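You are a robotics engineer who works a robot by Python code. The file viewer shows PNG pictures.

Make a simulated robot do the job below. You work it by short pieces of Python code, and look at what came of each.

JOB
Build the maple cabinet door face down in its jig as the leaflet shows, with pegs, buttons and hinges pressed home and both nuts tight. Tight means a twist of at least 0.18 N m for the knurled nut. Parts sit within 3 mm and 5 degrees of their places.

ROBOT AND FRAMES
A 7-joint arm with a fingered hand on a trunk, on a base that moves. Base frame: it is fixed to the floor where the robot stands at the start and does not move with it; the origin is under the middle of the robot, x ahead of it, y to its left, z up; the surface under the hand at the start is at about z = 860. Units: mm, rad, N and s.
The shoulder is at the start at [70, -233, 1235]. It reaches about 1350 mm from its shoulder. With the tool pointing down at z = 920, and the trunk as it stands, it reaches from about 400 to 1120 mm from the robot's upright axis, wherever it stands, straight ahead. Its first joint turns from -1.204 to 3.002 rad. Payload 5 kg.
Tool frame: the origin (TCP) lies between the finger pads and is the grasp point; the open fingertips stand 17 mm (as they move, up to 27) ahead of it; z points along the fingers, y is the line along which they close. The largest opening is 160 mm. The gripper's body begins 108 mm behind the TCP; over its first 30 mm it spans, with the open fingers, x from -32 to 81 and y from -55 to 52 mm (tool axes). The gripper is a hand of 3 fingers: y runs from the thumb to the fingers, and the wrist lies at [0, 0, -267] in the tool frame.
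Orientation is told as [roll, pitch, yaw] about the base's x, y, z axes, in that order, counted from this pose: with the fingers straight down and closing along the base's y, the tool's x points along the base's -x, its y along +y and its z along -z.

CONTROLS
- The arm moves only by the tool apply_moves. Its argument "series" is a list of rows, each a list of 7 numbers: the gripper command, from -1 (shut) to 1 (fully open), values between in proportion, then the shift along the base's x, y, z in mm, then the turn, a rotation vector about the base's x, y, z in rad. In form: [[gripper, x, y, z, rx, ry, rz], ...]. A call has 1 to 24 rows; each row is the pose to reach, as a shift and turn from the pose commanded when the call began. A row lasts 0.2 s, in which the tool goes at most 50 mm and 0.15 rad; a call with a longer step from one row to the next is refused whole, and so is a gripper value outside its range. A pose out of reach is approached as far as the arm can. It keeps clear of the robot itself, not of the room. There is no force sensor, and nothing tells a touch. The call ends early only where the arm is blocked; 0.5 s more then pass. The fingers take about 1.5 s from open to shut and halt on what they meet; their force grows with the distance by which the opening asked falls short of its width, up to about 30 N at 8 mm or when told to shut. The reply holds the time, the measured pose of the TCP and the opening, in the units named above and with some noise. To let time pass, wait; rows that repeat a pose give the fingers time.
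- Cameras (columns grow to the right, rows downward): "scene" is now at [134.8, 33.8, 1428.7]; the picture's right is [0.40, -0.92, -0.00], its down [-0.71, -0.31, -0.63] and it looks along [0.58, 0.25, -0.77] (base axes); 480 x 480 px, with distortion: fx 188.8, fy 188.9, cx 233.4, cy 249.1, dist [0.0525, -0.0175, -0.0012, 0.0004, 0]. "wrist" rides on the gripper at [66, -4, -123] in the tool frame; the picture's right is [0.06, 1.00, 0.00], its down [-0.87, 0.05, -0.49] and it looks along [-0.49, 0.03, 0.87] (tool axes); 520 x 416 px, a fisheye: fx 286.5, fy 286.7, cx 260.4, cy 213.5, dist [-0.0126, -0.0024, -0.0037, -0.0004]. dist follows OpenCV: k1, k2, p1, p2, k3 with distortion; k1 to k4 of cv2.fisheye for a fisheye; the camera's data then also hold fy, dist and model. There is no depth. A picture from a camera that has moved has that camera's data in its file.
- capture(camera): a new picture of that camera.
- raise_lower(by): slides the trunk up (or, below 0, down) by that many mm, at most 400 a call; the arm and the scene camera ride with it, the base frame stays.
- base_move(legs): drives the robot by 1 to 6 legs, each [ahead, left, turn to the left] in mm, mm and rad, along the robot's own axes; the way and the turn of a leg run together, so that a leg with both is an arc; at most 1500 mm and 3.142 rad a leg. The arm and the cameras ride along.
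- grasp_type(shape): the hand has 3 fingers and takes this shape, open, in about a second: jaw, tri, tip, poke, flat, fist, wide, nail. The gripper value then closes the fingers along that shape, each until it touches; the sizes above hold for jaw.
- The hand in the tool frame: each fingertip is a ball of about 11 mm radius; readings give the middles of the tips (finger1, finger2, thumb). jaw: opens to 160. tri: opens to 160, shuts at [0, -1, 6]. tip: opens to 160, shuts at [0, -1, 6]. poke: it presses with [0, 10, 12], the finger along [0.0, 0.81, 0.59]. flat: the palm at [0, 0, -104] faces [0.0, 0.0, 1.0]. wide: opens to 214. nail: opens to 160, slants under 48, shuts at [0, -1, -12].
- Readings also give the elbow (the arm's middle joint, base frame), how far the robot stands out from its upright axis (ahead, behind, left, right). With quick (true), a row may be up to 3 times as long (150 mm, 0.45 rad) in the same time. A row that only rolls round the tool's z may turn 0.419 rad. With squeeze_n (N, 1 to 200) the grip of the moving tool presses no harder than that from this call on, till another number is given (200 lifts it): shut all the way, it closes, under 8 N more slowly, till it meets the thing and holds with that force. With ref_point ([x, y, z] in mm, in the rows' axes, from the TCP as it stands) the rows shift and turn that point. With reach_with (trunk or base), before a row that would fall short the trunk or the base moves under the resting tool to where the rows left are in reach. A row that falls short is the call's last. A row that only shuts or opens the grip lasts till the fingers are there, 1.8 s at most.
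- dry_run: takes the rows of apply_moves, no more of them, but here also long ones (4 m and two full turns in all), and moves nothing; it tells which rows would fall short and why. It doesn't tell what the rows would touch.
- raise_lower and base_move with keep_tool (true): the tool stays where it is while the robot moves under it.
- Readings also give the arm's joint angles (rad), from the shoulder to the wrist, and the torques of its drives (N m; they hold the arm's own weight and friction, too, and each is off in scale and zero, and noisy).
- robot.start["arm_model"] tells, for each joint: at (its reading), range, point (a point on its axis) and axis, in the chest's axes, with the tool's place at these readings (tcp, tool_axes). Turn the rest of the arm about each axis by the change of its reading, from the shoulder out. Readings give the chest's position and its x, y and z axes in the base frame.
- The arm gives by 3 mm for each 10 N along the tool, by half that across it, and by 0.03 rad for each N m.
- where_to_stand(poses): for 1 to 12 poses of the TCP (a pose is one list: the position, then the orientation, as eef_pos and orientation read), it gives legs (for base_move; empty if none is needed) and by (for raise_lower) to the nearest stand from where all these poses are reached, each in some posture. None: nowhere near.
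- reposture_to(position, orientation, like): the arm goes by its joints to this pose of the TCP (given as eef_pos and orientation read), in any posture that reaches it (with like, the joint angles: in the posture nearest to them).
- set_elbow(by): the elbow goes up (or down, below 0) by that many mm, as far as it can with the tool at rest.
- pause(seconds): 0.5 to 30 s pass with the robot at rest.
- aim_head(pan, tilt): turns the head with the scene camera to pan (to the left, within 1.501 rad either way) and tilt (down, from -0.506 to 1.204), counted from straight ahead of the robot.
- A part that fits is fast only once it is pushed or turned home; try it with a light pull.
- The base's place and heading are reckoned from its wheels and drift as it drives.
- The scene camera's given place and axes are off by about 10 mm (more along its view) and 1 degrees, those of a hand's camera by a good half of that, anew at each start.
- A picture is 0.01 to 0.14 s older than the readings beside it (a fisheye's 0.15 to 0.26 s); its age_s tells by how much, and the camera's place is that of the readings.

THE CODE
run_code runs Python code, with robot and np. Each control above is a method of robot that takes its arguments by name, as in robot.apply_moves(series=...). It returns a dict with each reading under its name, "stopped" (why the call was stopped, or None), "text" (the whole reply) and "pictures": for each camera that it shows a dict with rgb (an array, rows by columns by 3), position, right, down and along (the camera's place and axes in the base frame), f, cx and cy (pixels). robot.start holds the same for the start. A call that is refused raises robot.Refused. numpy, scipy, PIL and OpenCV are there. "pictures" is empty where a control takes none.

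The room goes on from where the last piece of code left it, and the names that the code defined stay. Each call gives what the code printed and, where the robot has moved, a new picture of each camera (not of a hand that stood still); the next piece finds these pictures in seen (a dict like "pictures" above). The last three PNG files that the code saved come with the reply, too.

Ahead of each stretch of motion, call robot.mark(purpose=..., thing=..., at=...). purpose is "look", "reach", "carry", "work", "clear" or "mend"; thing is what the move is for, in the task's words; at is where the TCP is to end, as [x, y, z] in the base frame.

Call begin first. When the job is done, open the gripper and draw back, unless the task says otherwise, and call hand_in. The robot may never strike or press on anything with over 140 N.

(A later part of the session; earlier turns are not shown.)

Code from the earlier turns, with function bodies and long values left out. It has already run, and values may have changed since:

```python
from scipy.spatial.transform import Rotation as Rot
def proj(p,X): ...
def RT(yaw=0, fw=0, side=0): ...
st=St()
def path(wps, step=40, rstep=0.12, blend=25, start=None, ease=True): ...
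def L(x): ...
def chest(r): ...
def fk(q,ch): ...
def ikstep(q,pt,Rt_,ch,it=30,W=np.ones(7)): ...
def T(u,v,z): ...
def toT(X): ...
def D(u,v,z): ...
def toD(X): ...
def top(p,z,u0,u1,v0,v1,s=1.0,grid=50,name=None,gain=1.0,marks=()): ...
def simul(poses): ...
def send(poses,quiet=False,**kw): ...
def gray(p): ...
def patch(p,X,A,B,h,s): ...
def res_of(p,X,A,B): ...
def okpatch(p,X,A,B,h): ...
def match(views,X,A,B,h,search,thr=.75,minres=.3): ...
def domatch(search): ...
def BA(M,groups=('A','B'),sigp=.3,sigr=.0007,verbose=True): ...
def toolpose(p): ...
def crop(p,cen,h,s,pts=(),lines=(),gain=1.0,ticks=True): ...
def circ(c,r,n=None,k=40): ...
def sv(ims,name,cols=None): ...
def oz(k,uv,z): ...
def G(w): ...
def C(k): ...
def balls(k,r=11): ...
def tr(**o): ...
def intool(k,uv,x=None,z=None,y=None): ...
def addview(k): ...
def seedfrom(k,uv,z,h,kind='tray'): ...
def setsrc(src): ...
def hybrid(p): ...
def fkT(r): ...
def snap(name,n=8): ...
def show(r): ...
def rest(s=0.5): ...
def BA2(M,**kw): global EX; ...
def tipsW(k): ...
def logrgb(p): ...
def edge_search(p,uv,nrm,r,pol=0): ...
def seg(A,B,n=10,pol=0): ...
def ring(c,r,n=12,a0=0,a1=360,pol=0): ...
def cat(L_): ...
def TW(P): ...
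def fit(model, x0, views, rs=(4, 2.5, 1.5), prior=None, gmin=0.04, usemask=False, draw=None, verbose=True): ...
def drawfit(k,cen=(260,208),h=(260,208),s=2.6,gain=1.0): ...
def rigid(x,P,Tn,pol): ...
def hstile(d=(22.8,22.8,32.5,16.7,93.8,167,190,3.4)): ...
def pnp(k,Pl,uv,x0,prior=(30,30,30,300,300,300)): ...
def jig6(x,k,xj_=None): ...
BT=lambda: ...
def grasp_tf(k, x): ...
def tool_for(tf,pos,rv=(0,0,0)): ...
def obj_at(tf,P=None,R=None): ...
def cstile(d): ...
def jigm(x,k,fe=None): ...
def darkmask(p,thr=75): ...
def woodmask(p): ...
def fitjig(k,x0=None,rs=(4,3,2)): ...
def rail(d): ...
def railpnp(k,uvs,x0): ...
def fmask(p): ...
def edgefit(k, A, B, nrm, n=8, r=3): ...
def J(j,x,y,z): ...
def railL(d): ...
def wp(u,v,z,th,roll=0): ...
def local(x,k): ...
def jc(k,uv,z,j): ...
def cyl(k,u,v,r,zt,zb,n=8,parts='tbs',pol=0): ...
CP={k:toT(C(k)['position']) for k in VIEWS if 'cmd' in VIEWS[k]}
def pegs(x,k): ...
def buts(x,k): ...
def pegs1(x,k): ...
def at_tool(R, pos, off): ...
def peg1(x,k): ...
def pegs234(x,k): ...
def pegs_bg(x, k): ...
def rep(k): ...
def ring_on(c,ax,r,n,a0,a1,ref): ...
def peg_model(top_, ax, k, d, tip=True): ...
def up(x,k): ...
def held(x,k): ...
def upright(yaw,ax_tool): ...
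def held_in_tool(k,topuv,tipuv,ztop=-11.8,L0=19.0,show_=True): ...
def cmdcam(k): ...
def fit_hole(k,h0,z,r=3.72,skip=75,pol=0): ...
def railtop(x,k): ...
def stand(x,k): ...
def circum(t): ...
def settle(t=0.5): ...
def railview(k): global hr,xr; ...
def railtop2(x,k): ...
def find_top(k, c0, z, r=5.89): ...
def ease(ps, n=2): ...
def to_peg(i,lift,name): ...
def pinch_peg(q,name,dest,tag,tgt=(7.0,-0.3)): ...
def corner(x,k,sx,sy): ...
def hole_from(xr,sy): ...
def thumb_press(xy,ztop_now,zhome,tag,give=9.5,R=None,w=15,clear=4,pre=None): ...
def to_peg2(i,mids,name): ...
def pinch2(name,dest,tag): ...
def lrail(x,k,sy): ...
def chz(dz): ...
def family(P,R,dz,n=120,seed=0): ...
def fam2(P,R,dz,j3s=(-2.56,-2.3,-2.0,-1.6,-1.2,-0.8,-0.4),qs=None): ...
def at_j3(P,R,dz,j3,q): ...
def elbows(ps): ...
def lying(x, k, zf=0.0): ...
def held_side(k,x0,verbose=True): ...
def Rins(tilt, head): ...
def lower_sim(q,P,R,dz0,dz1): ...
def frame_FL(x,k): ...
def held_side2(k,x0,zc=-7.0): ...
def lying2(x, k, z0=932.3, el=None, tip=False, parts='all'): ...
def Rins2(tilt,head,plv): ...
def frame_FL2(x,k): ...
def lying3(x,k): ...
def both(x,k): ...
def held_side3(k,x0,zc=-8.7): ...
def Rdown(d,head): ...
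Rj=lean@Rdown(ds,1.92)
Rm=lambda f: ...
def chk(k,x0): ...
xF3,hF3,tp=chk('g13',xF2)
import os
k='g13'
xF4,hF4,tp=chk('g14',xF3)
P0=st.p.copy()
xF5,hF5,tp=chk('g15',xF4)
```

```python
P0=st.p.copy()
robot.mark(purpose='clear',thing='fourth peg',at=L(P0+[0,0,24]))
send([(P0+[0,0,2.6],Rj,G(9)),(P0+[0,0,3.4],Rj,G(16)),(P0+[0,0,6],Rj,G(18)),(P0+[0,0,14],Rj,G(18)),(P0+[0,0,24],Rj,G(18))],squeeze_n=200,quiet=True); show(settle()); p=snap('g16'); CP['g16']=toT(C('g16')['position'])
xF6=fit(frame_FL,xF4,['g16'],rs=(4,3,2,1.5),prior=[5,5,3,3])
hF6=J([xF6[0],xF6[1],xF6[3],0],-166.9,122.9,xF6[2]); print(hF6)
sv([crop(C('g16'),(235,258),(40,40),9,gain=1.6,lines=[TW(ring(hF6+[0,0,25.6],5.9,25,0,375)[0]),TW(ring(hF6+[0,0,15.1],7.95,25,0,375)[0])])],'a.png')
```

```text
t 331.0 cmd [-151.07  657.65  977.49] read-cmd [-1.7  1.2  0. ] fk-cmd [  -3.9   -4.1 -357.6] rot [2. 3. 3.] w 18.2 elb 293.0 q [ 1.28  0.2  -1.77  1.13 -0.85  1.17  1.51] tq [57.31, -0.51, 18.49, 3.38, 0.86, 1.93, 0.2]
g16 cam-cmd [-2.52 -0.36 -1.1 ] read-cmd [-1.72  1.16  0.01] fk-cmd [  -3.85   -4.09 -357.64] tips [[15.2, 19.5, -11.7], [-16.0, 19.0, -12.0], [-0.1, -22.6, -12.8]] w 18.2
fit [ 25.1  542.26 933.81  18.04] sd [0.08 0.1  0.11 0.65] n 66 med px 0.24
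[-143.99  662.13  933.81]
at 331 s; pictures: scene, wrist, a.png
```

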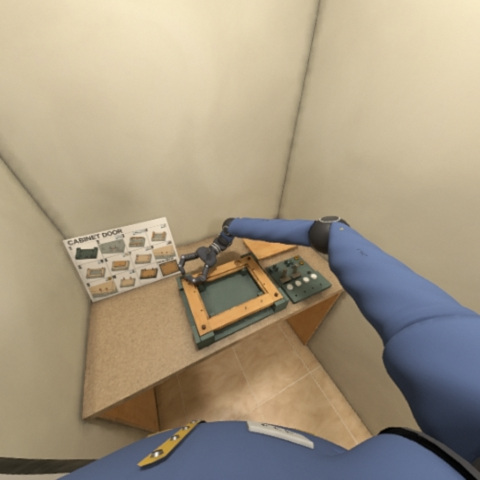

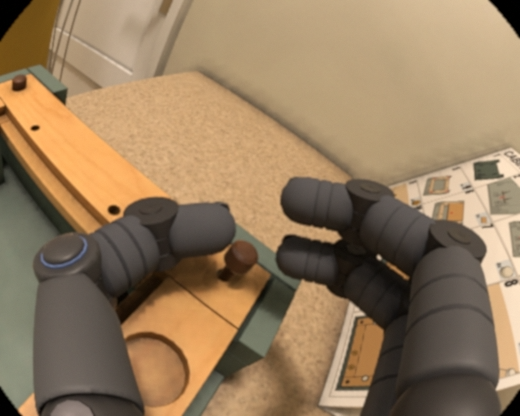

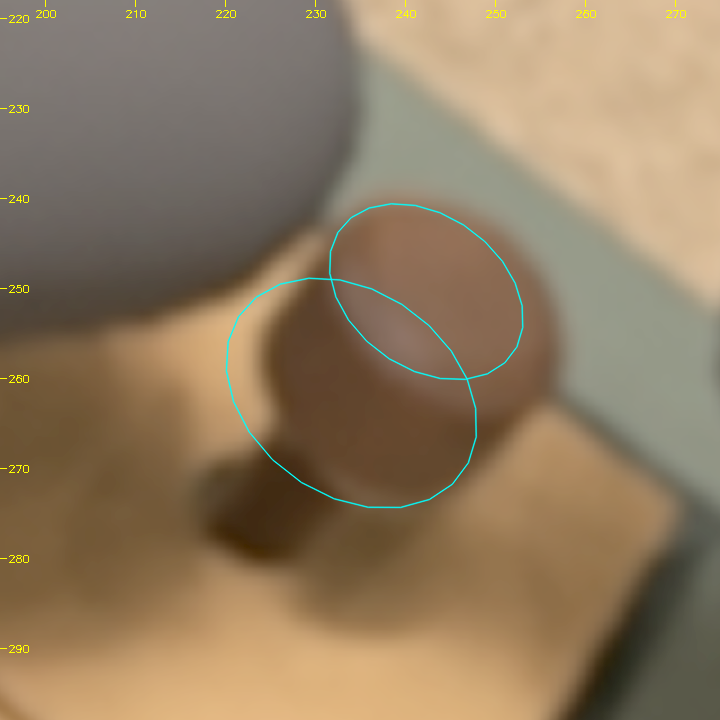

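```python
ims=[top(C(k),900,230,630,630,930,s=1.5,grid=50,gain=1.2) for k in ('h6','h11','h12','tray1','n0','g5')]
sv(ims,'a.png',cols=3)
sv([crop(C('h12'),(225,330),(190,85),4,gain=1.3),crop(C('g5'),(180,385),(60,30),10,gain=1.3)],'b.png',cols=1)
```

```text
at 331 s; pictures: a.png, b.png
```

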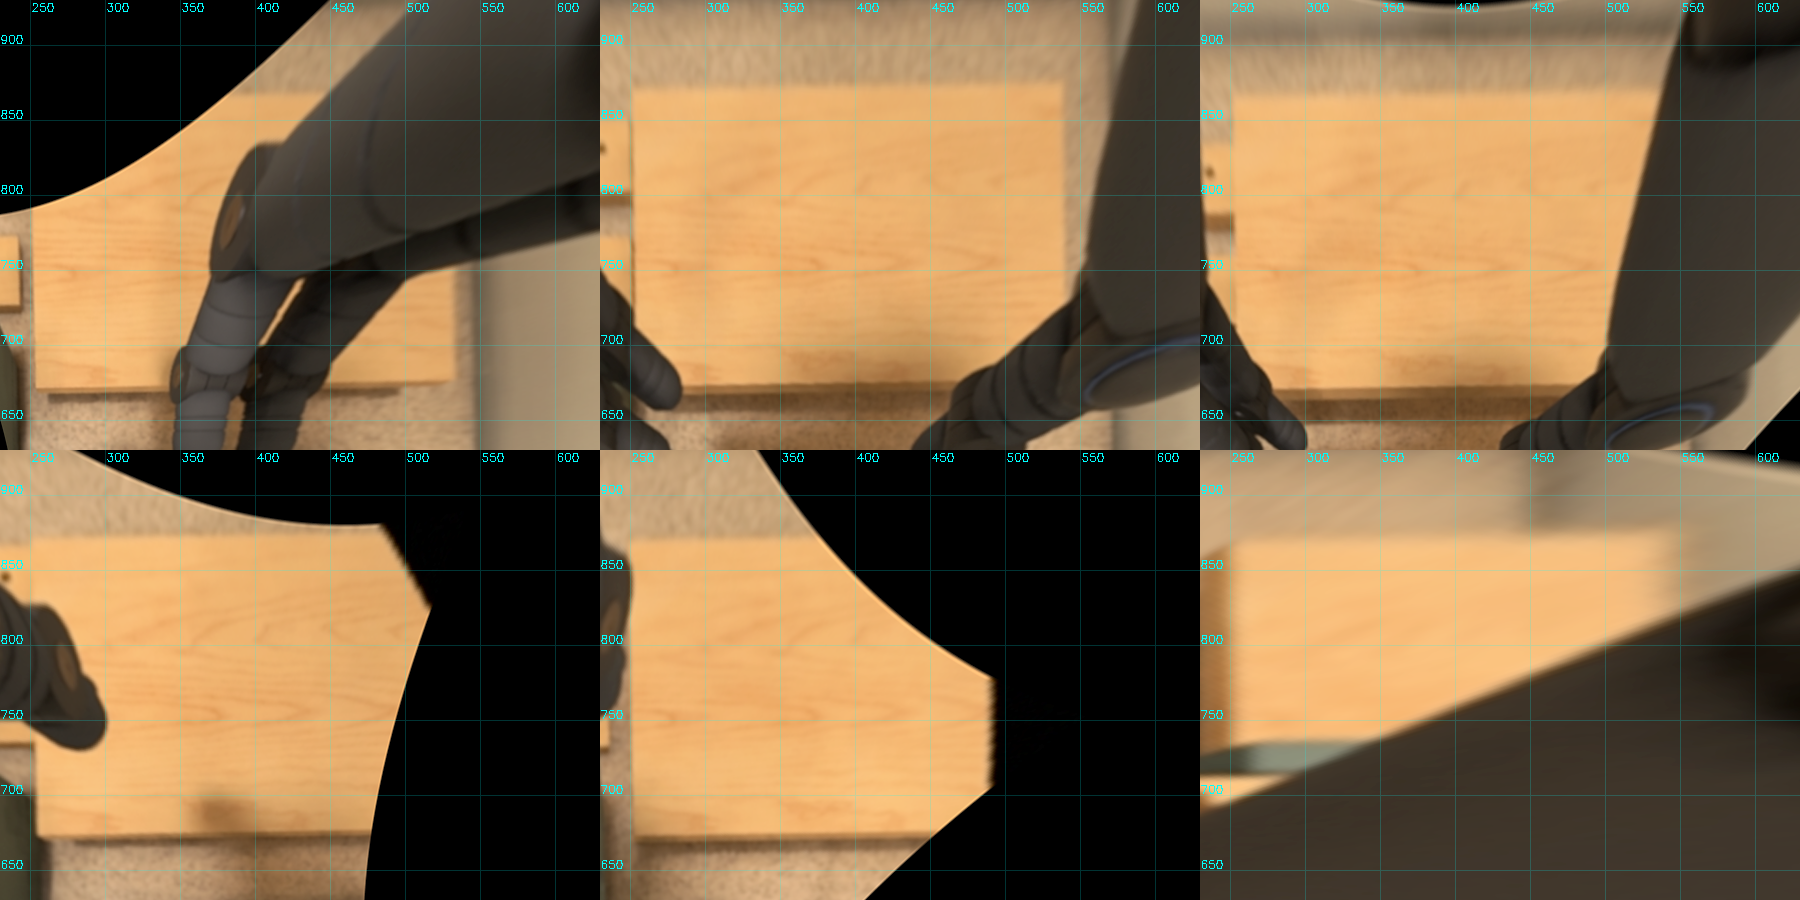

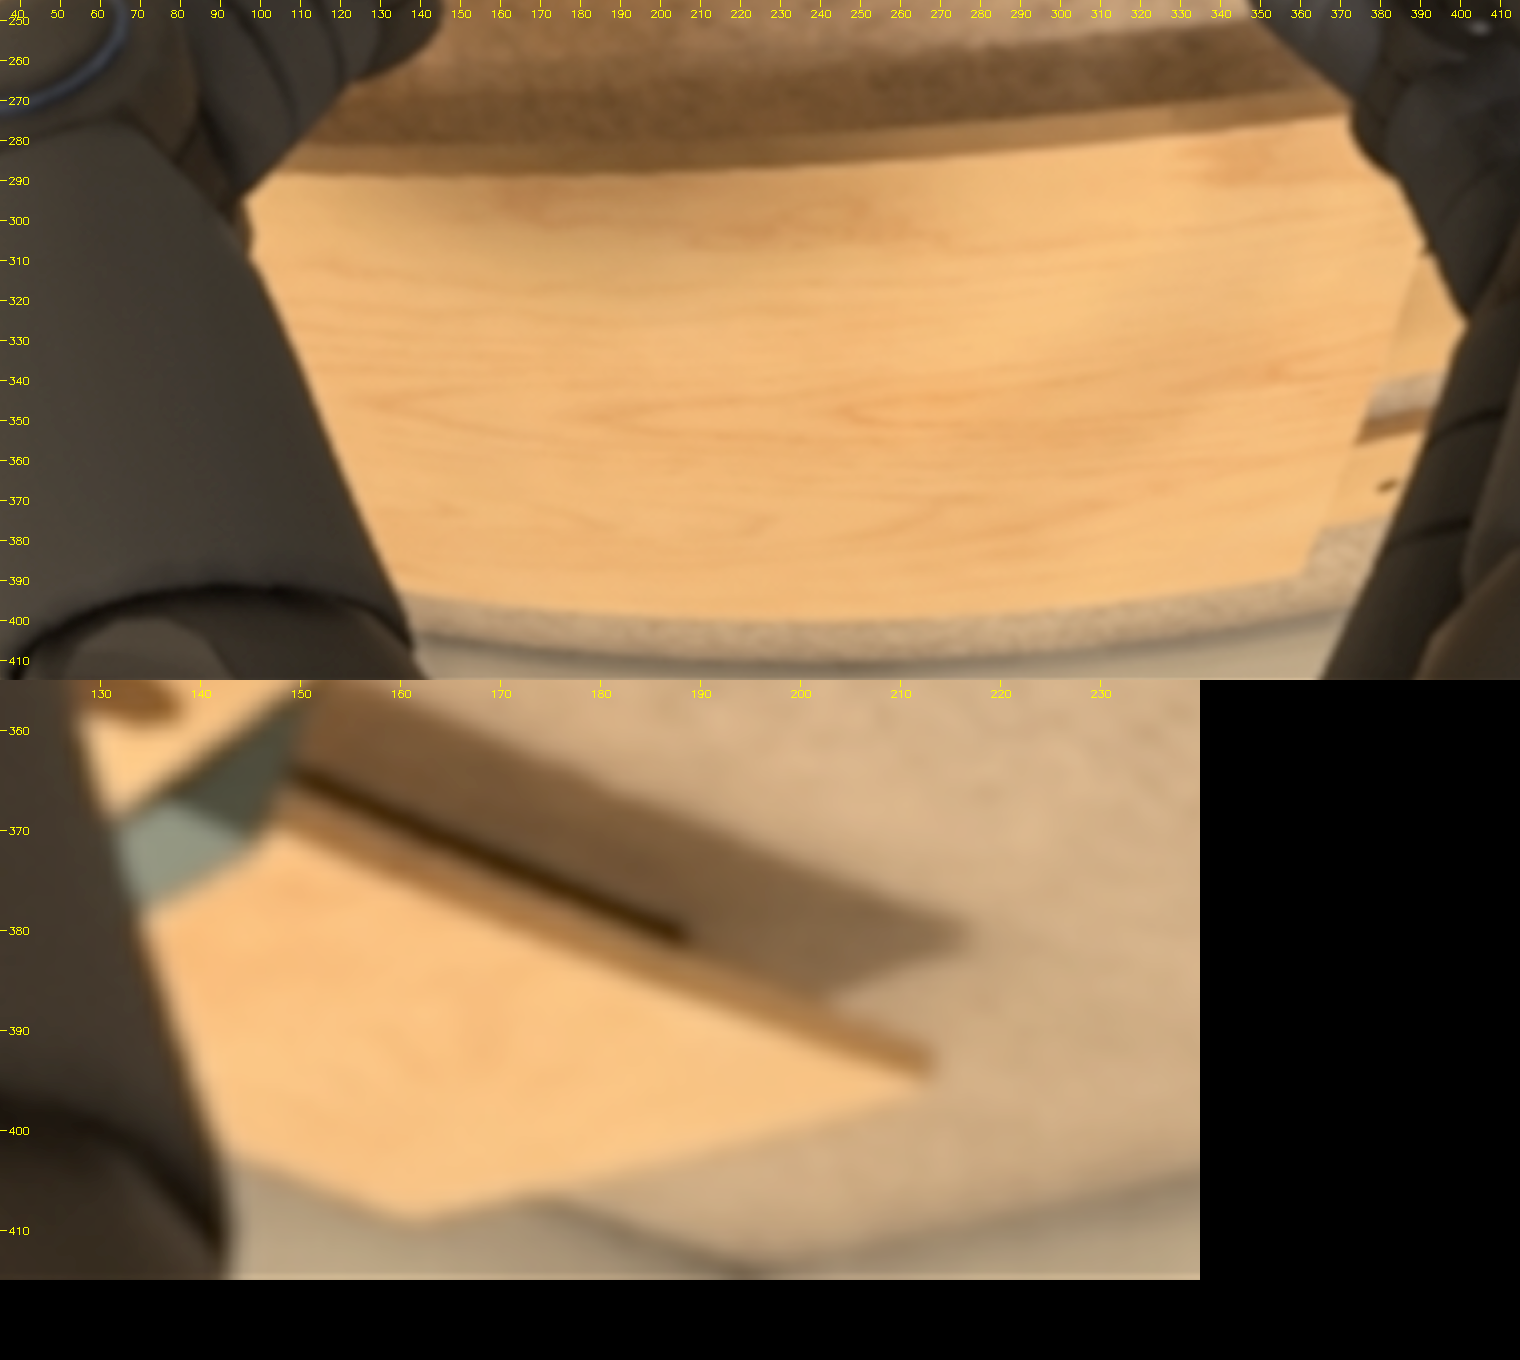

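```python
Rk=RT(np.radians(-60)); thc=np.array([0,-19.6,-13.3])
Pt=T(-142.0,663.2,959.0+12.3+6)-Rk@thc
P0=st.p.copy(); rv=Rot.from_matrix(Rk@Rj.T).as_rotvec(); Rm=lambda f: Rot.from_rotvec(rv*f).as_matrix()@Rj
ps=path([(P0+[0,0,12],Rm(.2),G(15)),(np.r_[Pt[:2],Pt[2]+12],Rm(.85),None),(Pt,Rk,None)],step=30,rstep=.13,blend=10)
for p_,R_,g_ in ps: print(min((toT(p_+R_@np.array(t,float))-[0,0,r_])[2] for t,r_ in [([0,-20,-13],11.6),([-15,19,-12],10.6),([15,19,-12],10.6)]).round(0),end=' ')
print(simul(ps))
robot.mark(purpose='reach',thing='fourth peg',at=L(Pt))
send(ps,quiet=True); show(settle()); p=snap('g17'); CP['g17']=toT(C('g17')['position'])
xG=fit(frame_FL2,[27,542.5,933,17],['g17'],rs=(6,4,3,2,1.5),prior=[5,5,3,3])
hG=J([xG[0],xG[1],xG[3],0],-166.9,122.9,xG[2]); print('hole',hG,'thumb',tipsW('g17')[2])
sv([drawfit('g17',(200,230),(150,150),2.6,gain=1.3),crop(C('g17'),(225,225),(50,50),7.8,gain=1.8,lines=[TW(ring(hG+[0,0,25.6],5.9,25,0,375)[0])])],'a.png')
```

```text
964.0 972.0 977.0 977.0 978.0 977.0 977.0 976.0 976.0 974.0 968.0 965.0 (array([ 1.63, -0.05, -1.92,  1.49, -1.23,  0.09,  2.17]), np.float64(326.7990478541197), np.float64(0.011229075022978804))
t 334.3 cmd [-151.8   680.17  964.  ] read-cmd [-3.1 -1.1  1.5] fk-cmd [  -4.2   -5.2 -359.4] rot [-6.  4. -3.] w 14.8 elb 176.0 q [ 1.64 -0.06 -1.94  1.49 -1.21  0.1   2.18] tq [53.87, 1.71, 19.09, -1.29, -0.05, 0.31, 0.18]
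g17 cam-cmd [-4.1  -2.02  0.77] read-cmd [-3.13 -1.08  1.5 ] fk-cmd [  -4.24   -5.22 -359.39] tips [[15.0, 17.4, -12.0], [-14.7, 18.3, -11.6], [0.5, -19.5, -13.9]] w 14.8
fit [ 25.92 542.63 932.8   15.98] sd [0.08 0.1  0.14 0.76] n 60 med px 0.2
hole [-142.92  662.84  932.8 ] thumb [-142.49  663.09  977.97]
at 334 s; pictures: scene, wrist, a.png
```

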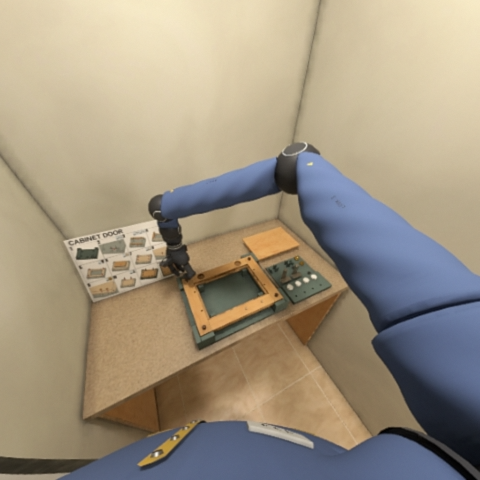

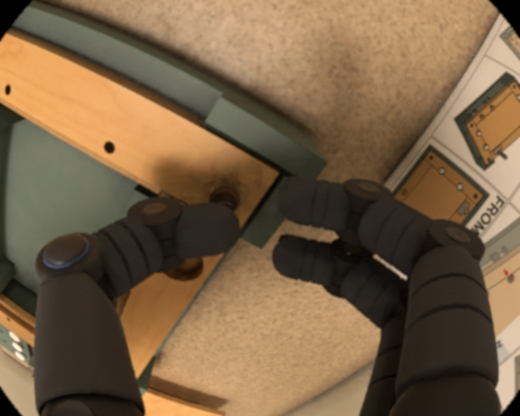

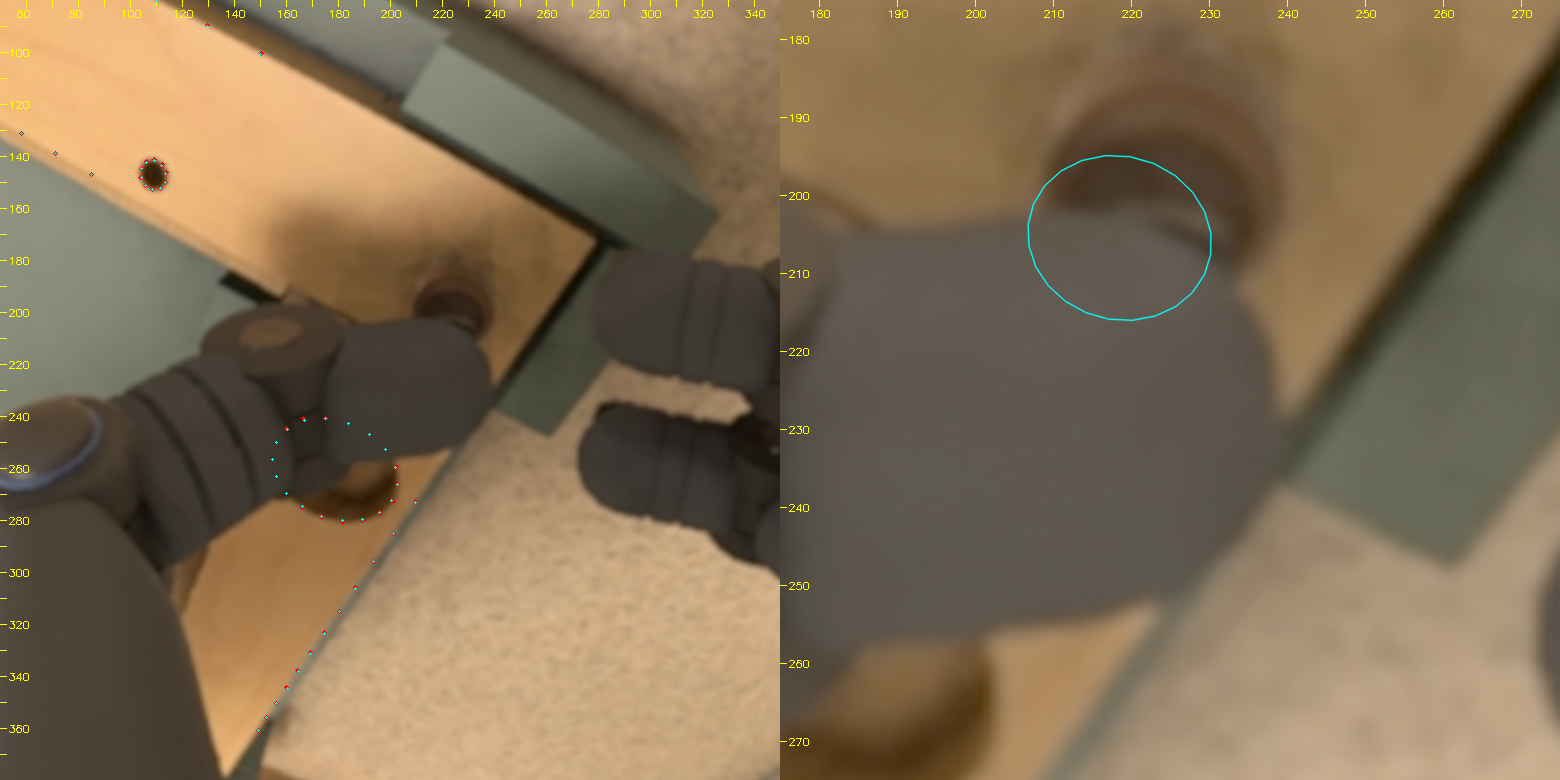

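```python
P0=st.p.copy(); zc0=tipsW('g17')[2][2]-xG[2]
robot.mark(purpose='work',thing='fourth peg',at=L(P0-[0,0,32]))
send([(P0+D(-1.2,.6,-5),Rk,G(15)),(P0+D(-1.1,.5,-8.5),Rk,G(15)),(P0+D(-.7,.1,-12.5),Rk,G(15)),(P0+D(-.4,-.2,-16.5),Rk,G(15))],quiet=True); show(settle()); p=snap('g18'); CP['g18']=toT(C('g18')['position'])
xG2=fit(frame_FL2,xG,['g18'],rs=(6,4,3,2,1.5),prior=[5,5,6,3])
hG2=J([xG2[0],xG2[1],xG2[3],0],-166.9,122.9,xG2[2]); print('hole',hG2,'thumb-hole',tipsW('g18')[2]-hG2)
sv([crop(C('g18'),(225,225),(50,50),7.8,gain=1.8)],'a.png')
```

```text
t 336.0 cmd [-152.2   679.97  947.5 ] read-cmd [-2.1 -0.1  2.4] fk-cmd [  -4.1   -3.6 -357.7] rot [-7.  3. -2.] w 14.9 elb 169.0 q [ 1.62 -0.06 -1.95  1.48 -1.2   0.09  2.17] tq [50.4, 0.16, 17.08, -0.92, 0.48, 0.27, 0.18]
g18 cam-cmd [-4.06 -0.21  1.62] read-cmd [-2.15 -0.14  2.4 ] fk-cmd [  -4.09   -3.61 -357.75] tips [[15.0, 17.4, -12.0], [-14.7, 18.3, -11.6], [0.3, -19.4, -13.3]] w 14.9
fit [ 26.13 542.48 931.27  16.04] sd [0.11 0.12 0.16 0.85] n 44 med px 0.18
hole [-142.72  662.68  931.27] thumb-hole [-0.02  0.43 29.63]
at 336 s; pictures: scene, wrist, a.png
```

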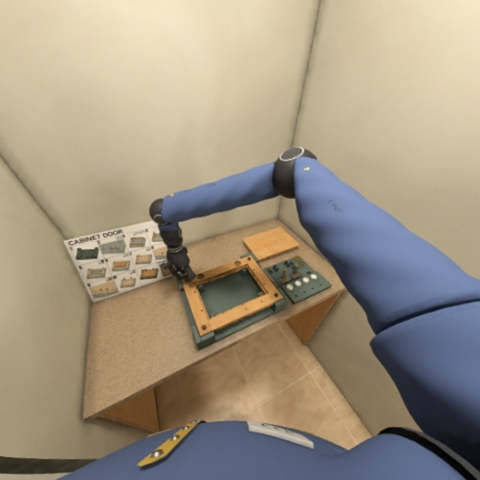

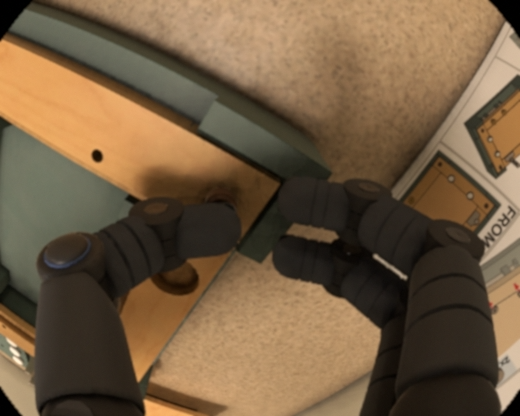

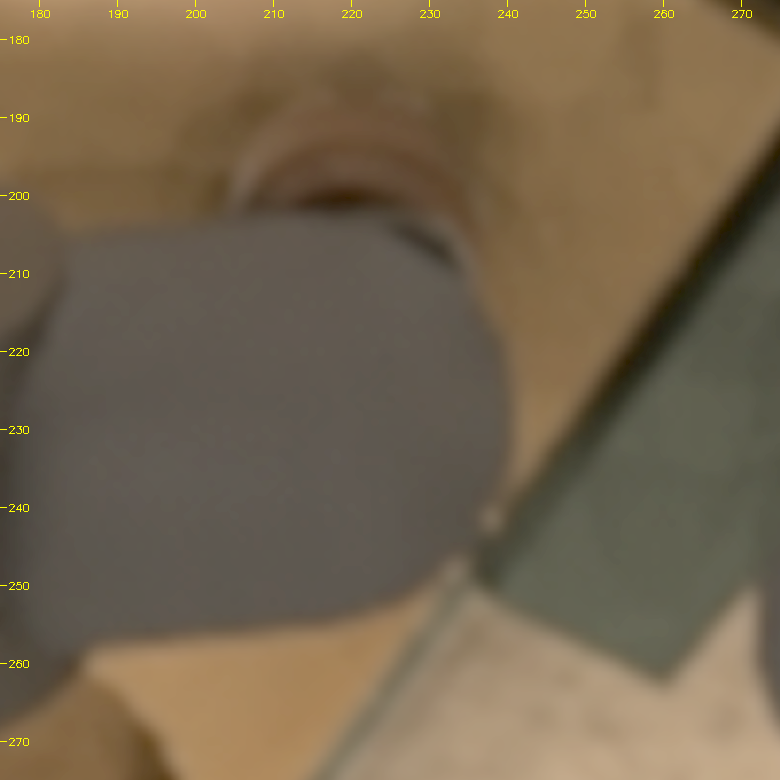

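```python
P0=st.p.copy()
send([(P0-[0,0,d],Rk,G(15)) for d in (4,8,12,15.2)],quiet=True); show(settle()); p=snap('g19'); CP['g19']=toT(C('g19')['position'])
xG3=fit(frame_FL2,xG2-[0,0,7.5,0],['g19'],rs=(6,4,3,2,1.5),prior=[5,5,6,3])
hG3=J([xG3[0],xG3[1],xG3[3],0],-166.9,122.9,xG3[2]); print('hole',hG3,'thumb-hole',tipsW('g19')[2]-hG3)
sv([drawfit('g19',(200,230),(150,150),2.6,gain=1.3),crop(C('g19'),(225,225),(50,50),7.8,gain=1.8)],'a.png')
```

```text
t 337.9 cmd [-152.2   679.97  932.3 ] read-cmd [-1.8  1.1  9.3] fk-cmd [  -3.2   -1.6 -352.2] rot [-11.  -1.  -2.] w 16.7 elb 168.0 q [ 1.61 -0.07 -1.95  1.46 -1.2   0.09  2.16] tq [39.98, -1.6, 11.03, -1.09, 2.38, -0.68, 0.22]
g19 cam-cmd [-1.66  0.66  9.42] read-cmd [-1.81  1.12  9.3 ] fk-cmd [  -3.19   -1.65 -352.18] tips [[15.0, 17.4, -12.0], [-14.7, 18.3, -11.6], [0.5, -19.1, -13.6]] w 16.7
fit [ 24.62 542.89 924.36  17.76] sd [0.1  0.14 0.14 0.97] n 51 med px 0.28
hole [-144.44  662.81  924.36] thumb-hole [ 1.31  0.51 21.74]
at 338 s; pictures: scene, wrist, a.png
```

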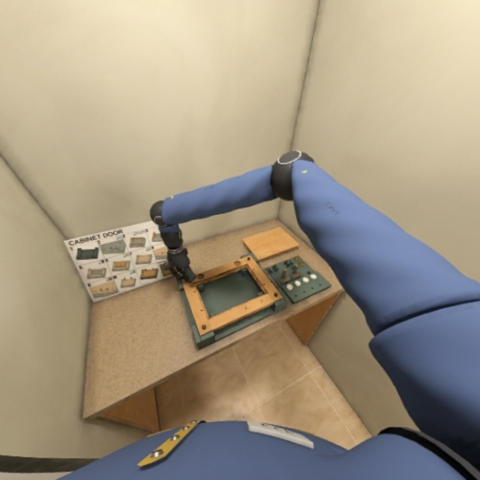

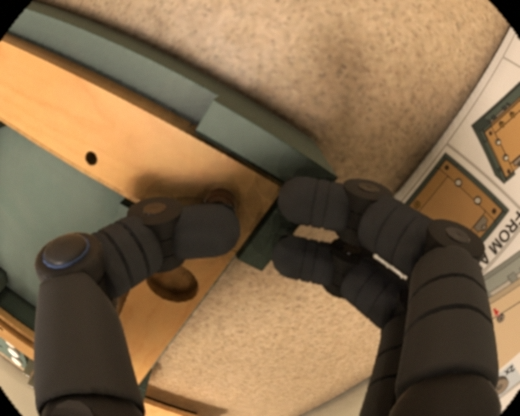

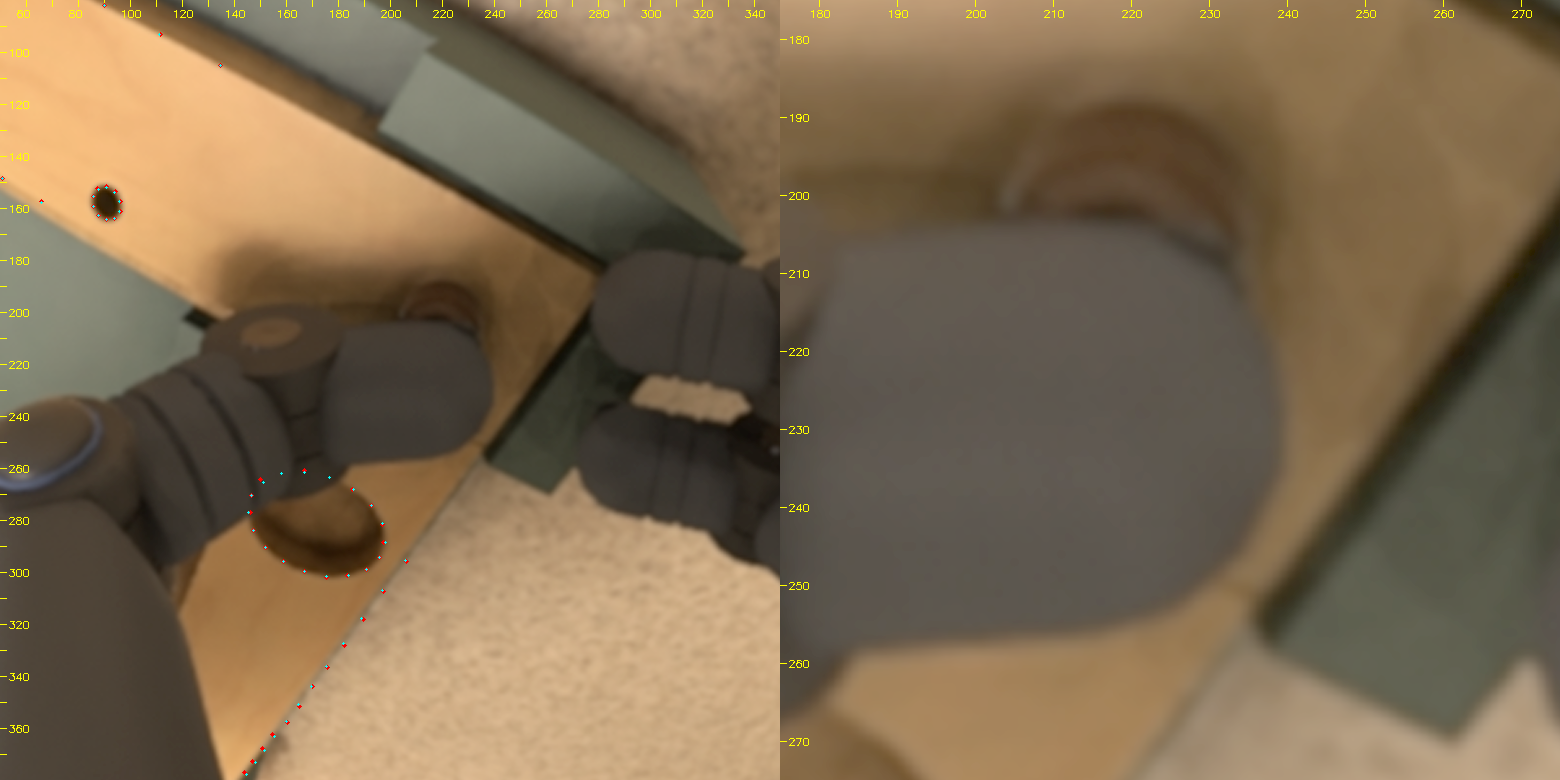

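```python
r=st.last; ch0=chest(r); q0=np.array(r['joint angles']); off=fk(q0,ch0)[0]-np.array(r['eef_pos']); print(ch0[0],off)
Rn=RT(-np.pi/2+.0165)
def simseq(q,wps,dz,start,verbose=True,step=40):
    out=[]
    for w in wps:
        ps=path([w+(None,)],start=start+(0,),step=step); eu=-1e9; em=0
        for p,R_,g in ps:
            q,e=ikstep(q,p+off,R_,chz(dz)); em=max(em,e); eu=max(eu,toT(fk(q,chz(dz))[2][3])[0])
        pts=toT(fk(q,chz(dz))[2]); start=w
        if verbose: print('  ',toT(w[0]).round(),'q',q.round(2),'eu',round(eu),'e',round(em,1),'elb',pts[3].round())
    return q
A=(T(-150,680,1000),Rk)
for dz in (0,-150,-250,-357,-450):
    print('dz',dz); q=simseq(q0,[A],0,(st.p,st.R),False); q=lower_sim(q,A[0],A[1],0,dz)
    q=simseq(q,[(T(395,771,1000),Rn),(T(395,771,895),Rn),(T(24,543,940),Rn),(T(305,458,885),Rn),(T(455,460,885),Rn),(T(466,610,870),Rn)],dz,A)
```

```text
[-129.1  198.1 1448.5] [-3.67  0.27  4.41]
dz 0
   [ 395.  771. 1000.] q [ 1.66  0.31 -2.1   0.9  -1.22  0.37  1.77] eu 365 e 0.0 elb [ 359.  352. 1480.]
   [395. 771. 895.] q [ 1.54  0.27 -2.12  0.8  -1.13  0.36  1.75] eu 357 e 0.0 elb [ 341.  366. 1412.]
   [ 24. 543. 940.] q [ 1.59  0.34 -1.92  1.88 -1.24 -0.09  2.65] eu 405 e 0.0 elb [ 372.  342. 1445.]
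   [305. 458. 885.] q [ 1.59  0.79 -2.05  1.86 -1.12 -0.12  2.18] eu 523 e 0.0 elb [ 523.  142. 1438.]
   [455. 460. 885.] q [ 1.61  0.89 -2.08  1.65 -1.09 -0.01  1.89] eu 543 e 0.0 elb [ 543.   89. 1446.]
   [466. 610. 870.] q [ 1.56  0.62 -2.07  1.25 -1.09  0.14  1.8 ] eu 538 e 0.0 elb [ 478.  223. 1424.]
dz -150
   [ 395.  771. 1000.] q [ 1.81  0.32 -2.06  0.92 -1.38  0.43  1.72] eu 365 e 0.0 elb [ 358.  339. 1413.]
   [395. 771. 895.] q [ 1.7   0.32 -2.06  0.92 -1.28  0.37  1.75] eu 363 e 0.0 elb [ 363.  347. 1353.]
   [ 24. 543. 940.] q [ 1.76  0.37 -1.8   1.97 -1.35  0.1   2.72] eu 416 e 0.0 elb [ 381.  325. 1392.]
   [305. 458. 885.] q [ 1.76  0.84 -1.94  1.97 -1.31  0.02  2.25] eu 532 e 0.0 elb [ 532.  112. 1359.]
   [455. 460. 885.] q [ 1.78  0.95 -1.99  1.75 -1.31  0.08  1.92] eu 550 e 0.0 elb [ 550.   55. 1357.]
   [466. 610. 870.] q [ 1.71  0.68 -1.99  1.35 -1.28  0.18  1.81] eu 545 e 0.0 elb [ 493.  195. 1348.]
dz -250
   [ 395.  771. 1000.] q [ 1.92  0.28 -2.11  0.87 -1.47  0.54  1.66] eu 349 e 0.0 elb [ 336.  337. 1371.]
   [395. 771. 895.] q [ 1.82  0.31 -2.09  0.93 -1.36  0.45  1.74] eu 357 e 0.0 elb [ 357.  339. 1316.]
   [ 24. 543. 940.] q [ 1.91  0.38 -1.77  1.98 -1.39  0.26  2.73] eu 409 e 0.0 elb [ 376.  304. 1368.]
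   [305. 458. 885.] q [ 1.91  0.85 -1.92  2.01 -1.39  0.16  2.27] eu 528 e 0.0 elb [ 528.   97. 1317.]
   [455. 460. 885.] q [ 1.92  0.95 -1.98  1.77 -1.41  0.18  1.93] eu 546 e 0.0 elb [ 546.   43. 1308.]
   [466. 610. 870.] q [ 1.84  0.68 -1.99  1.38 -1.37  0.25  1.81] eu 541 e 0.0 elb [ 490.  184. 1306.]
dz -357
   [ 395.  771. 1000.] q [ 2.07  0.17 -2.37  0.79 -1.47  0.83  1.58] eu 302 e 0.0 elb [ 278.  342. 1336.]
   [395. 771. 895.] q [ 1.99  0.25 -2.28  0.93 -1.34  0.67  1.74] eu 323 e 0.0 elb [ 323.  334. 1292.]
   [ 24. 543. 940.] q [ 2.13  0.37 -1.83  1.96 -1.33  0.47  2.71] eu 377 e 0.0 elb [ 351.  263. 1370.]
   [305. 458. 885.] q [ 2.16  0.81 -2.04  2.   -1.38  0.35  2.26] eu 503 e 0.0 elb [ 503.   77. 1306.]
   [455. 460. 885.] q [ 2.18  0.9  -2.14  1.77 -1.43  0.34  1.92] eu 522 e 0.0 elb [ 522.   33. 1288.]
   [466. 610. 870.] q [ 2.04  0.63 -2.14  1.38 -1.37  0.42  1.81] eu 517 e 0.0 elb [ 465.  177. 1288.]
dz -450
   [ 395.  771. 1000.] q [ 2.17  0.09 -2.57  0.73 -1.47  1.05  1.52] eu 241 e 11.2 elb [ 235.  337. 1290.]
   [395. 771. 895.] q [ 2.08  0.18 -2.41  0.84 -1.39  0.86  1.65] eu 281 e 6.5 elb [ 281.  338. 1248.]
   [ 24. 543. 940.] q [ 2.27  0.35 -1.84  1.89 -1.35  0.62  2.65] eu 347 e 0.0 elb [ 327.  227. 1340.]
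   [305. 458. 885.] q [ 2.31  0.77 -2.07  1.95 -1.43  0.49  2.22] eu 478 e 0.0 elb [ 478.   58. 1273.]
   [455. 460. 885.] q [ 2.35  0.83 -2.23  1.72 -1.47  0.48  1.87] eu 494 e 0.0 elb [ 494.   26. 1262.]
   [466. 610. 870.] q [ 2.18  0.58 -2.24  1.33 -1.41  0.56  1.76] eu 488 e 0.0 elb [ 435.  173. 1259.]
at 338 s; pictures: none, as the robot has not moved
```

```python
P0=st.p.copy()
robot.mark(purpose='clear',thing='fourth peg',at=L(P0+[0,0,45]))
send([(P0+[0,0,12],Rk,G(15)),(P0+[0,0,40],Rk,G(30))],quiet=True)
robot.mark(purpose='reach',thing='panel',at=L(T(395,771,890)))
ps=path([(T(-100,690,1005),RT(np.radians(-65)),G(60)),(T(395,771,985),Rn,1.0)],step=48,blend=30)
send(ps,quiet=True)
r=robot.grasp_type(shape='wide'); st.last=r; st.g=1; show(r); print(r['fingertips'])
p=snap('k1'); CP['k1']=toT(C('k1')['position'])
sv([top(C('k1'),900,200,620,620,920,s=2.4,grid=50,gain=1.2)],'a.png')
```

```text
t 344.1 cmd [395. 771. 985.] read-cmd [-2.5  2.9  0.3] fk-cmd [  -6.1   -3.1 -370.4] rot [1. 0. 5.] w 212.0 elb 357.0 q [ 1.64  0.31 -2.08  0.91 -1.2   0.34  1.77] tq [64.12, -0.19, 13.69, -5.3, -0.01, 0.28, 0.15]
[[15.3, 117.0, -11.0], [-15.3, 117.8, -11.0], [-0.2, -119.5, -14.8]]
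k1 cam-cmd [-3.61  1.45 -0.09] read-cmd [-2.51  2.87  0.3 ] fk-cmd [  -6.08   -3.09 -370.38] tips [[15.3, 117.0, -11.0], [-15.3, 117.8, -11.0], [-0.2, -119.5, -14.8]] w 212.0
at 344 s; pictures: scene, wrist, a.png
```

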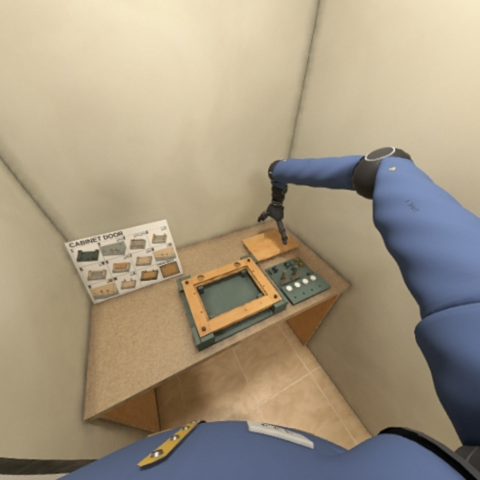

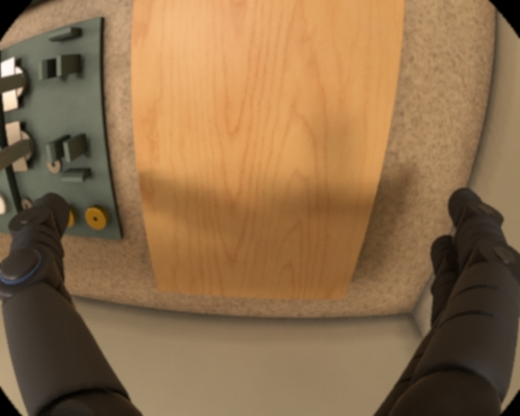

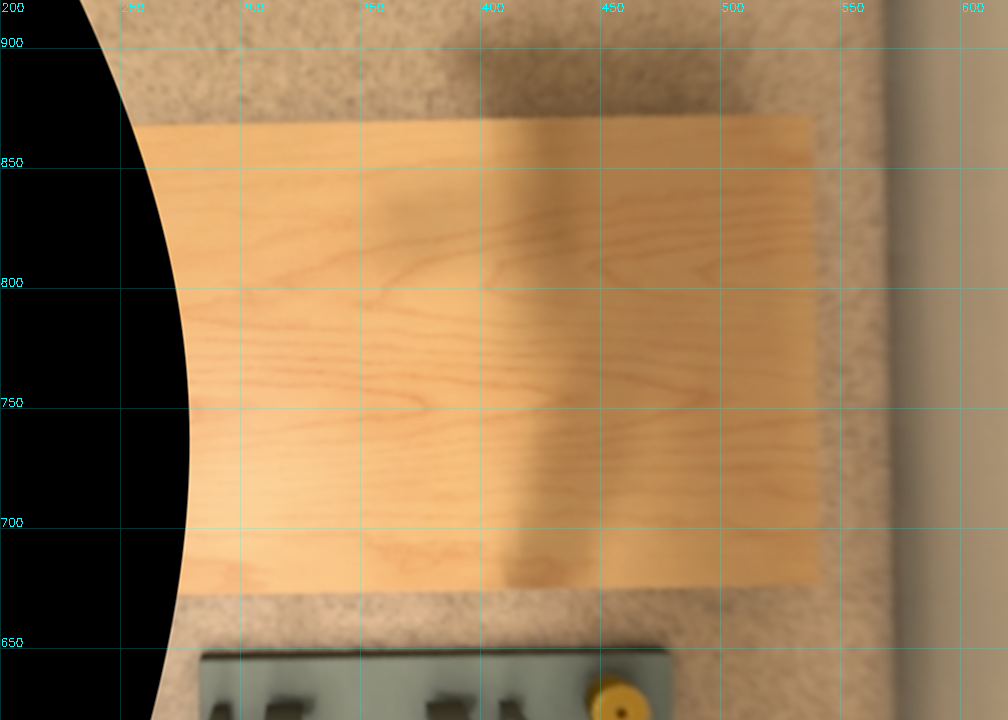

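```python
def panel(x,k):
    Lh,Wh=x[4]/2,x[5]/2
    S=[seg((-Lh+8,-Wh,0),(Lh-8,-Wh,0),24),seg((-Lh+8,Wh,0),(Lh-8,Wh,0),24),seg((Lh,-Wh+8,0),(Lh,Wh-8,0),16),seg((-Lh,-Wh+8,0),(-Lh,Wh-8,0),16)]
    P_,T_,pol=rigid([x[0],x[1],x[2],0,0,x[3]],*cat(S))
    return P_,T_,pol
xp=fit(panel,[396,772,900,16,286,197],['k1','h11','h12','tray1','n0'],rs=(3,2.5,2,1.5),usemask=True)
sv([drawfit(k,s=1.7) for k in ('k1','h11')],'a.png')
xp1=fit(panel,xp,['k1'],rs=(2,1.5),prior=[5,5,.01,10,.01,3])
```

```text
fit [396.48 772.06 901.21  15.86 284.83 195.21] sd [0.09 0.06 0.1  0.57 0.23 0.11] n 214 med px 0.29
fit [396.53 771.97 901.21  16.42 284.83 195.04] sd [0.17 0.05 0.01 0.66 0.01 0.1 ] n 63 med px 0.18
at 344 s; pictures: a.png
```

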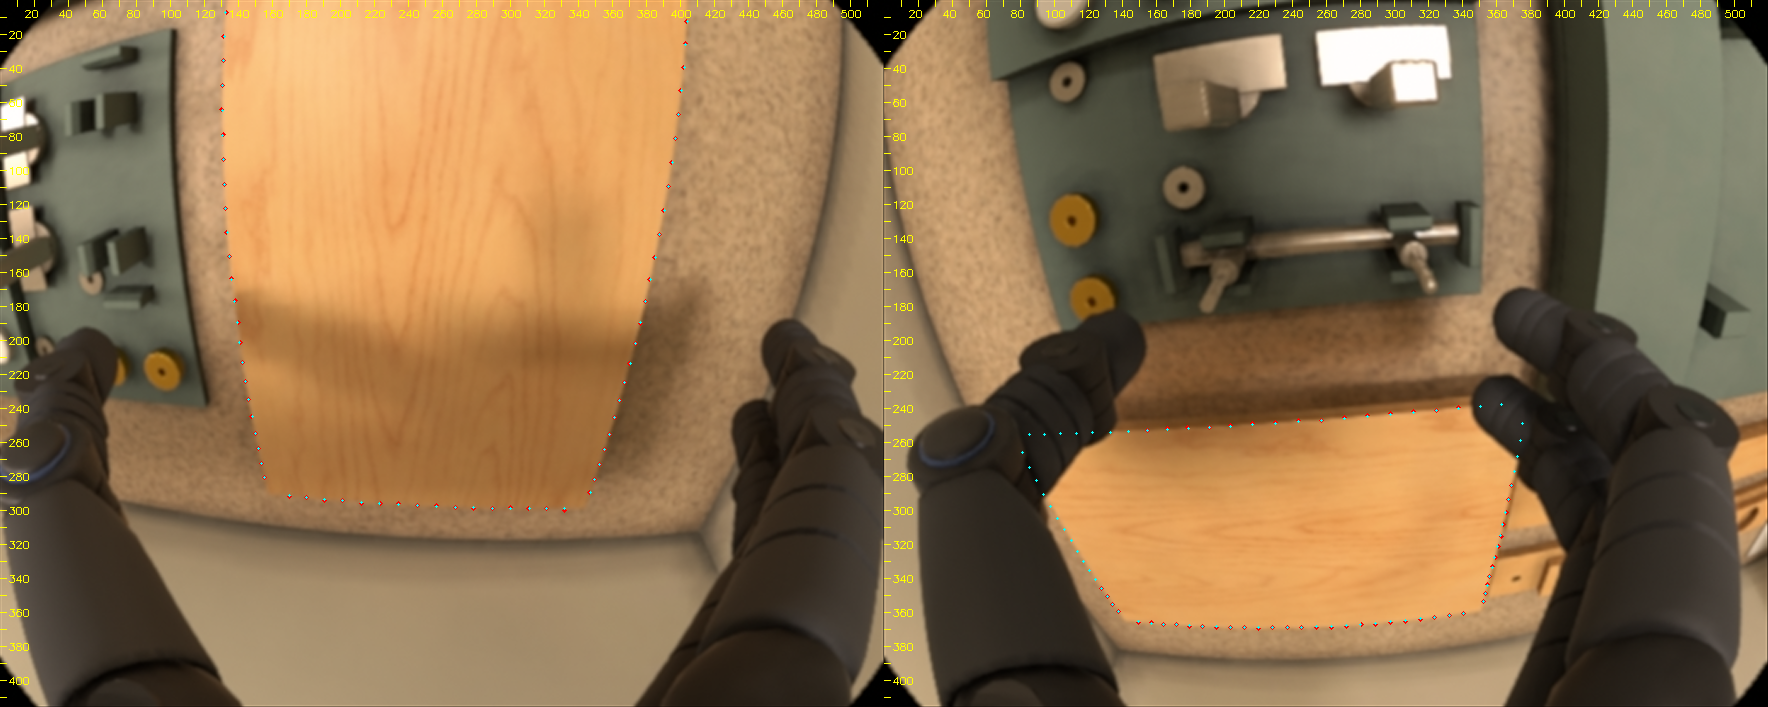

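```python
def pedge(x,k):
    S=[seg((-60,-97.6,0),(70,-97.6,0),20),seg((-60,-97.6,-x[1]),(70,-97.6,-x[1]),20)]
    return rigid([xp[0],xp[1]+x[0],xp[2],0,0,xp[3]],*cat(S))
ims=[]
for k in ('h11','h12','h14'):
    x=fit(pedge,[0,9],[k],rs=(2.5,2,1.5),gmin=.02); ims.append(drawfit(k,proj(C(k),T(400,674,897)),(40,20),7,gain=1.5))
sv(ims,'a.png')
sv([crop(C('k1'),(50,250),(50,70),6,gain=2,lines=balls('k1')),crop(C('k1'),(470,250),(50,70),6,gain=2,lines=balls('k1'))],'b.png')
```

```text
fit [-0.45  8.82] sd [0.09 0.18] n 40 med px 0.19
fit [10.61 23.91] sd [0.13 0.18] n 32 med px 0.24
fit [1.37 8.73] sd [0.09 0.16] n 39 med px 0.2
at 344 s; pictures: a.png, b.png
```

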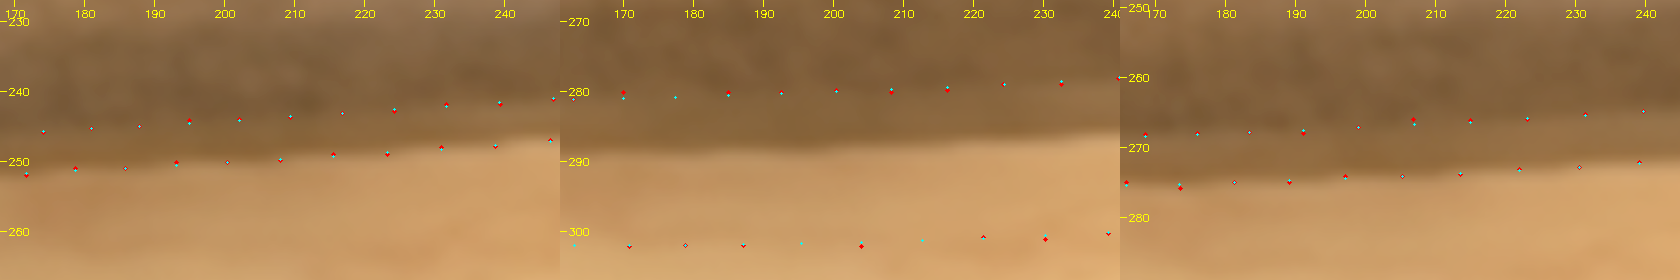

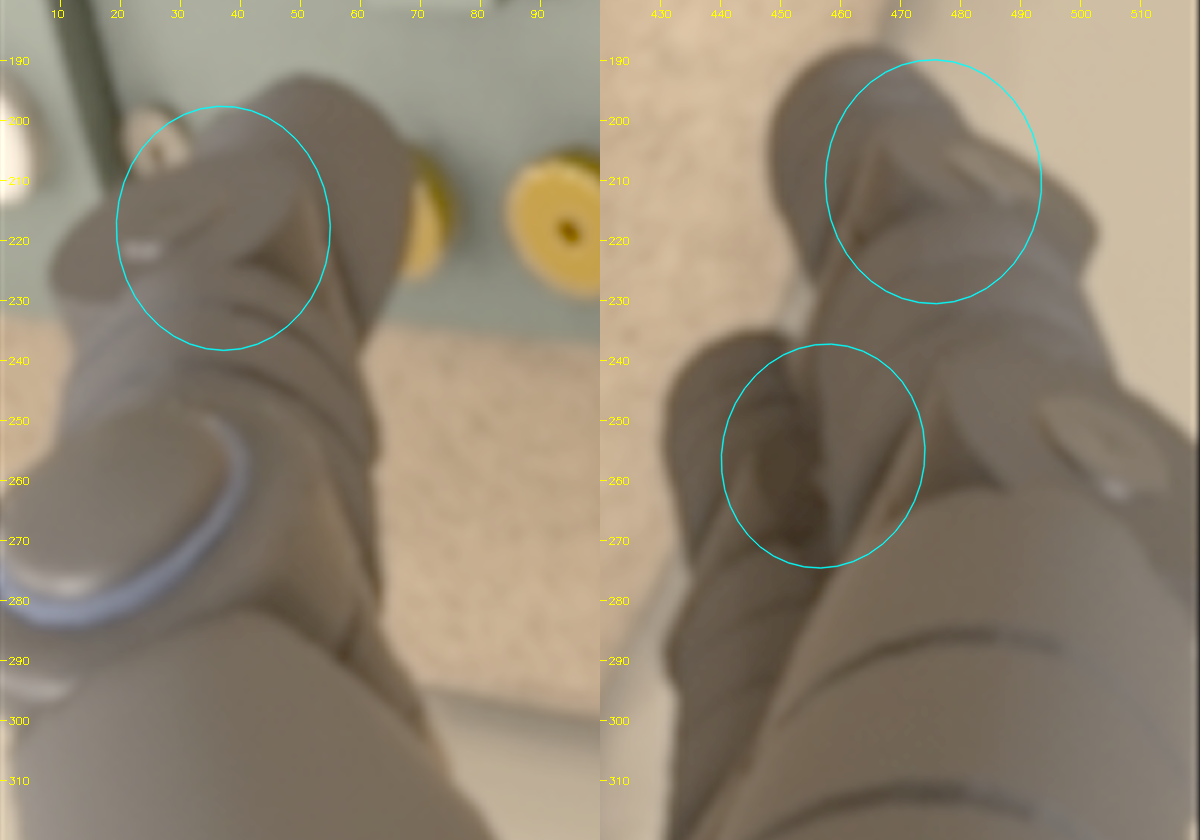

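```python
Gw=lambda w: w/107-1
Pp=T(392.5,772.4,893.5)
robot.mark(purpose='reach',thing='panel',at=L(Pp))
ps=path([(Pp+[0,0,14],Rn,Gw(208))],step=35)+[(Pp+[0,0,4],Rn,Gw(205)),(Pp,Rn,Gw(204))]
send(ps,quiet=True); show(settle()); p=snap('k2'); CP['k2']=toT(C('k2')['position'])
xp2=fit(panel,xp1,['k2'],rs=(5,4,3,2,1.5),prior=[5,5,5,10,.01,.01],usemask=True)
print(tipsW('k2')-xp2[:3])
sv([drawfit('k2',s=1.8,gain=1.4),crop(C('k2'),(60,230),(50,70),5.3,gain=2,lines=balls('k2'))],'a.png')
```

```text
t 346.7 cmd [392.5 772.4 893.5] read-cmd [-2.7 -0.7 -0.4] fk-cmd [  -6.4   -4.5 -371.1] rot [0. 0. 5.] w 204.5 elb 342.0 q [ 1.52  0.27 -2.1   0.81 -1.13  0.32  1.76] tq [65.11, 0.77, 12.64, -4.62, 0.0, 0.15, 0.2]
k2 cam-cmd [-3.83 -0.58  0.49] read-cmd [-2.68 -0.66 -0.4 ] fk-cmd [  -6.37   -4.54 -371.09] tips [[15.1, 113.0, -8.7], [-15.1, 113.3, -8.1], [0.3, -113.4, -10.2]] w 204.5
fit [397.82 774.   900.43  16.72 284.83 195.04] sd [0.22 0.11 0.08 1.3  0.01 0.01] n 34 med px 0.14
[[ -22.91  111.03    1.82]
 [   7.28  112.      1.22]
 [  -3.12 -114.99    3.22]]
at 347 s; pictures: scene, wrist, a.png
```

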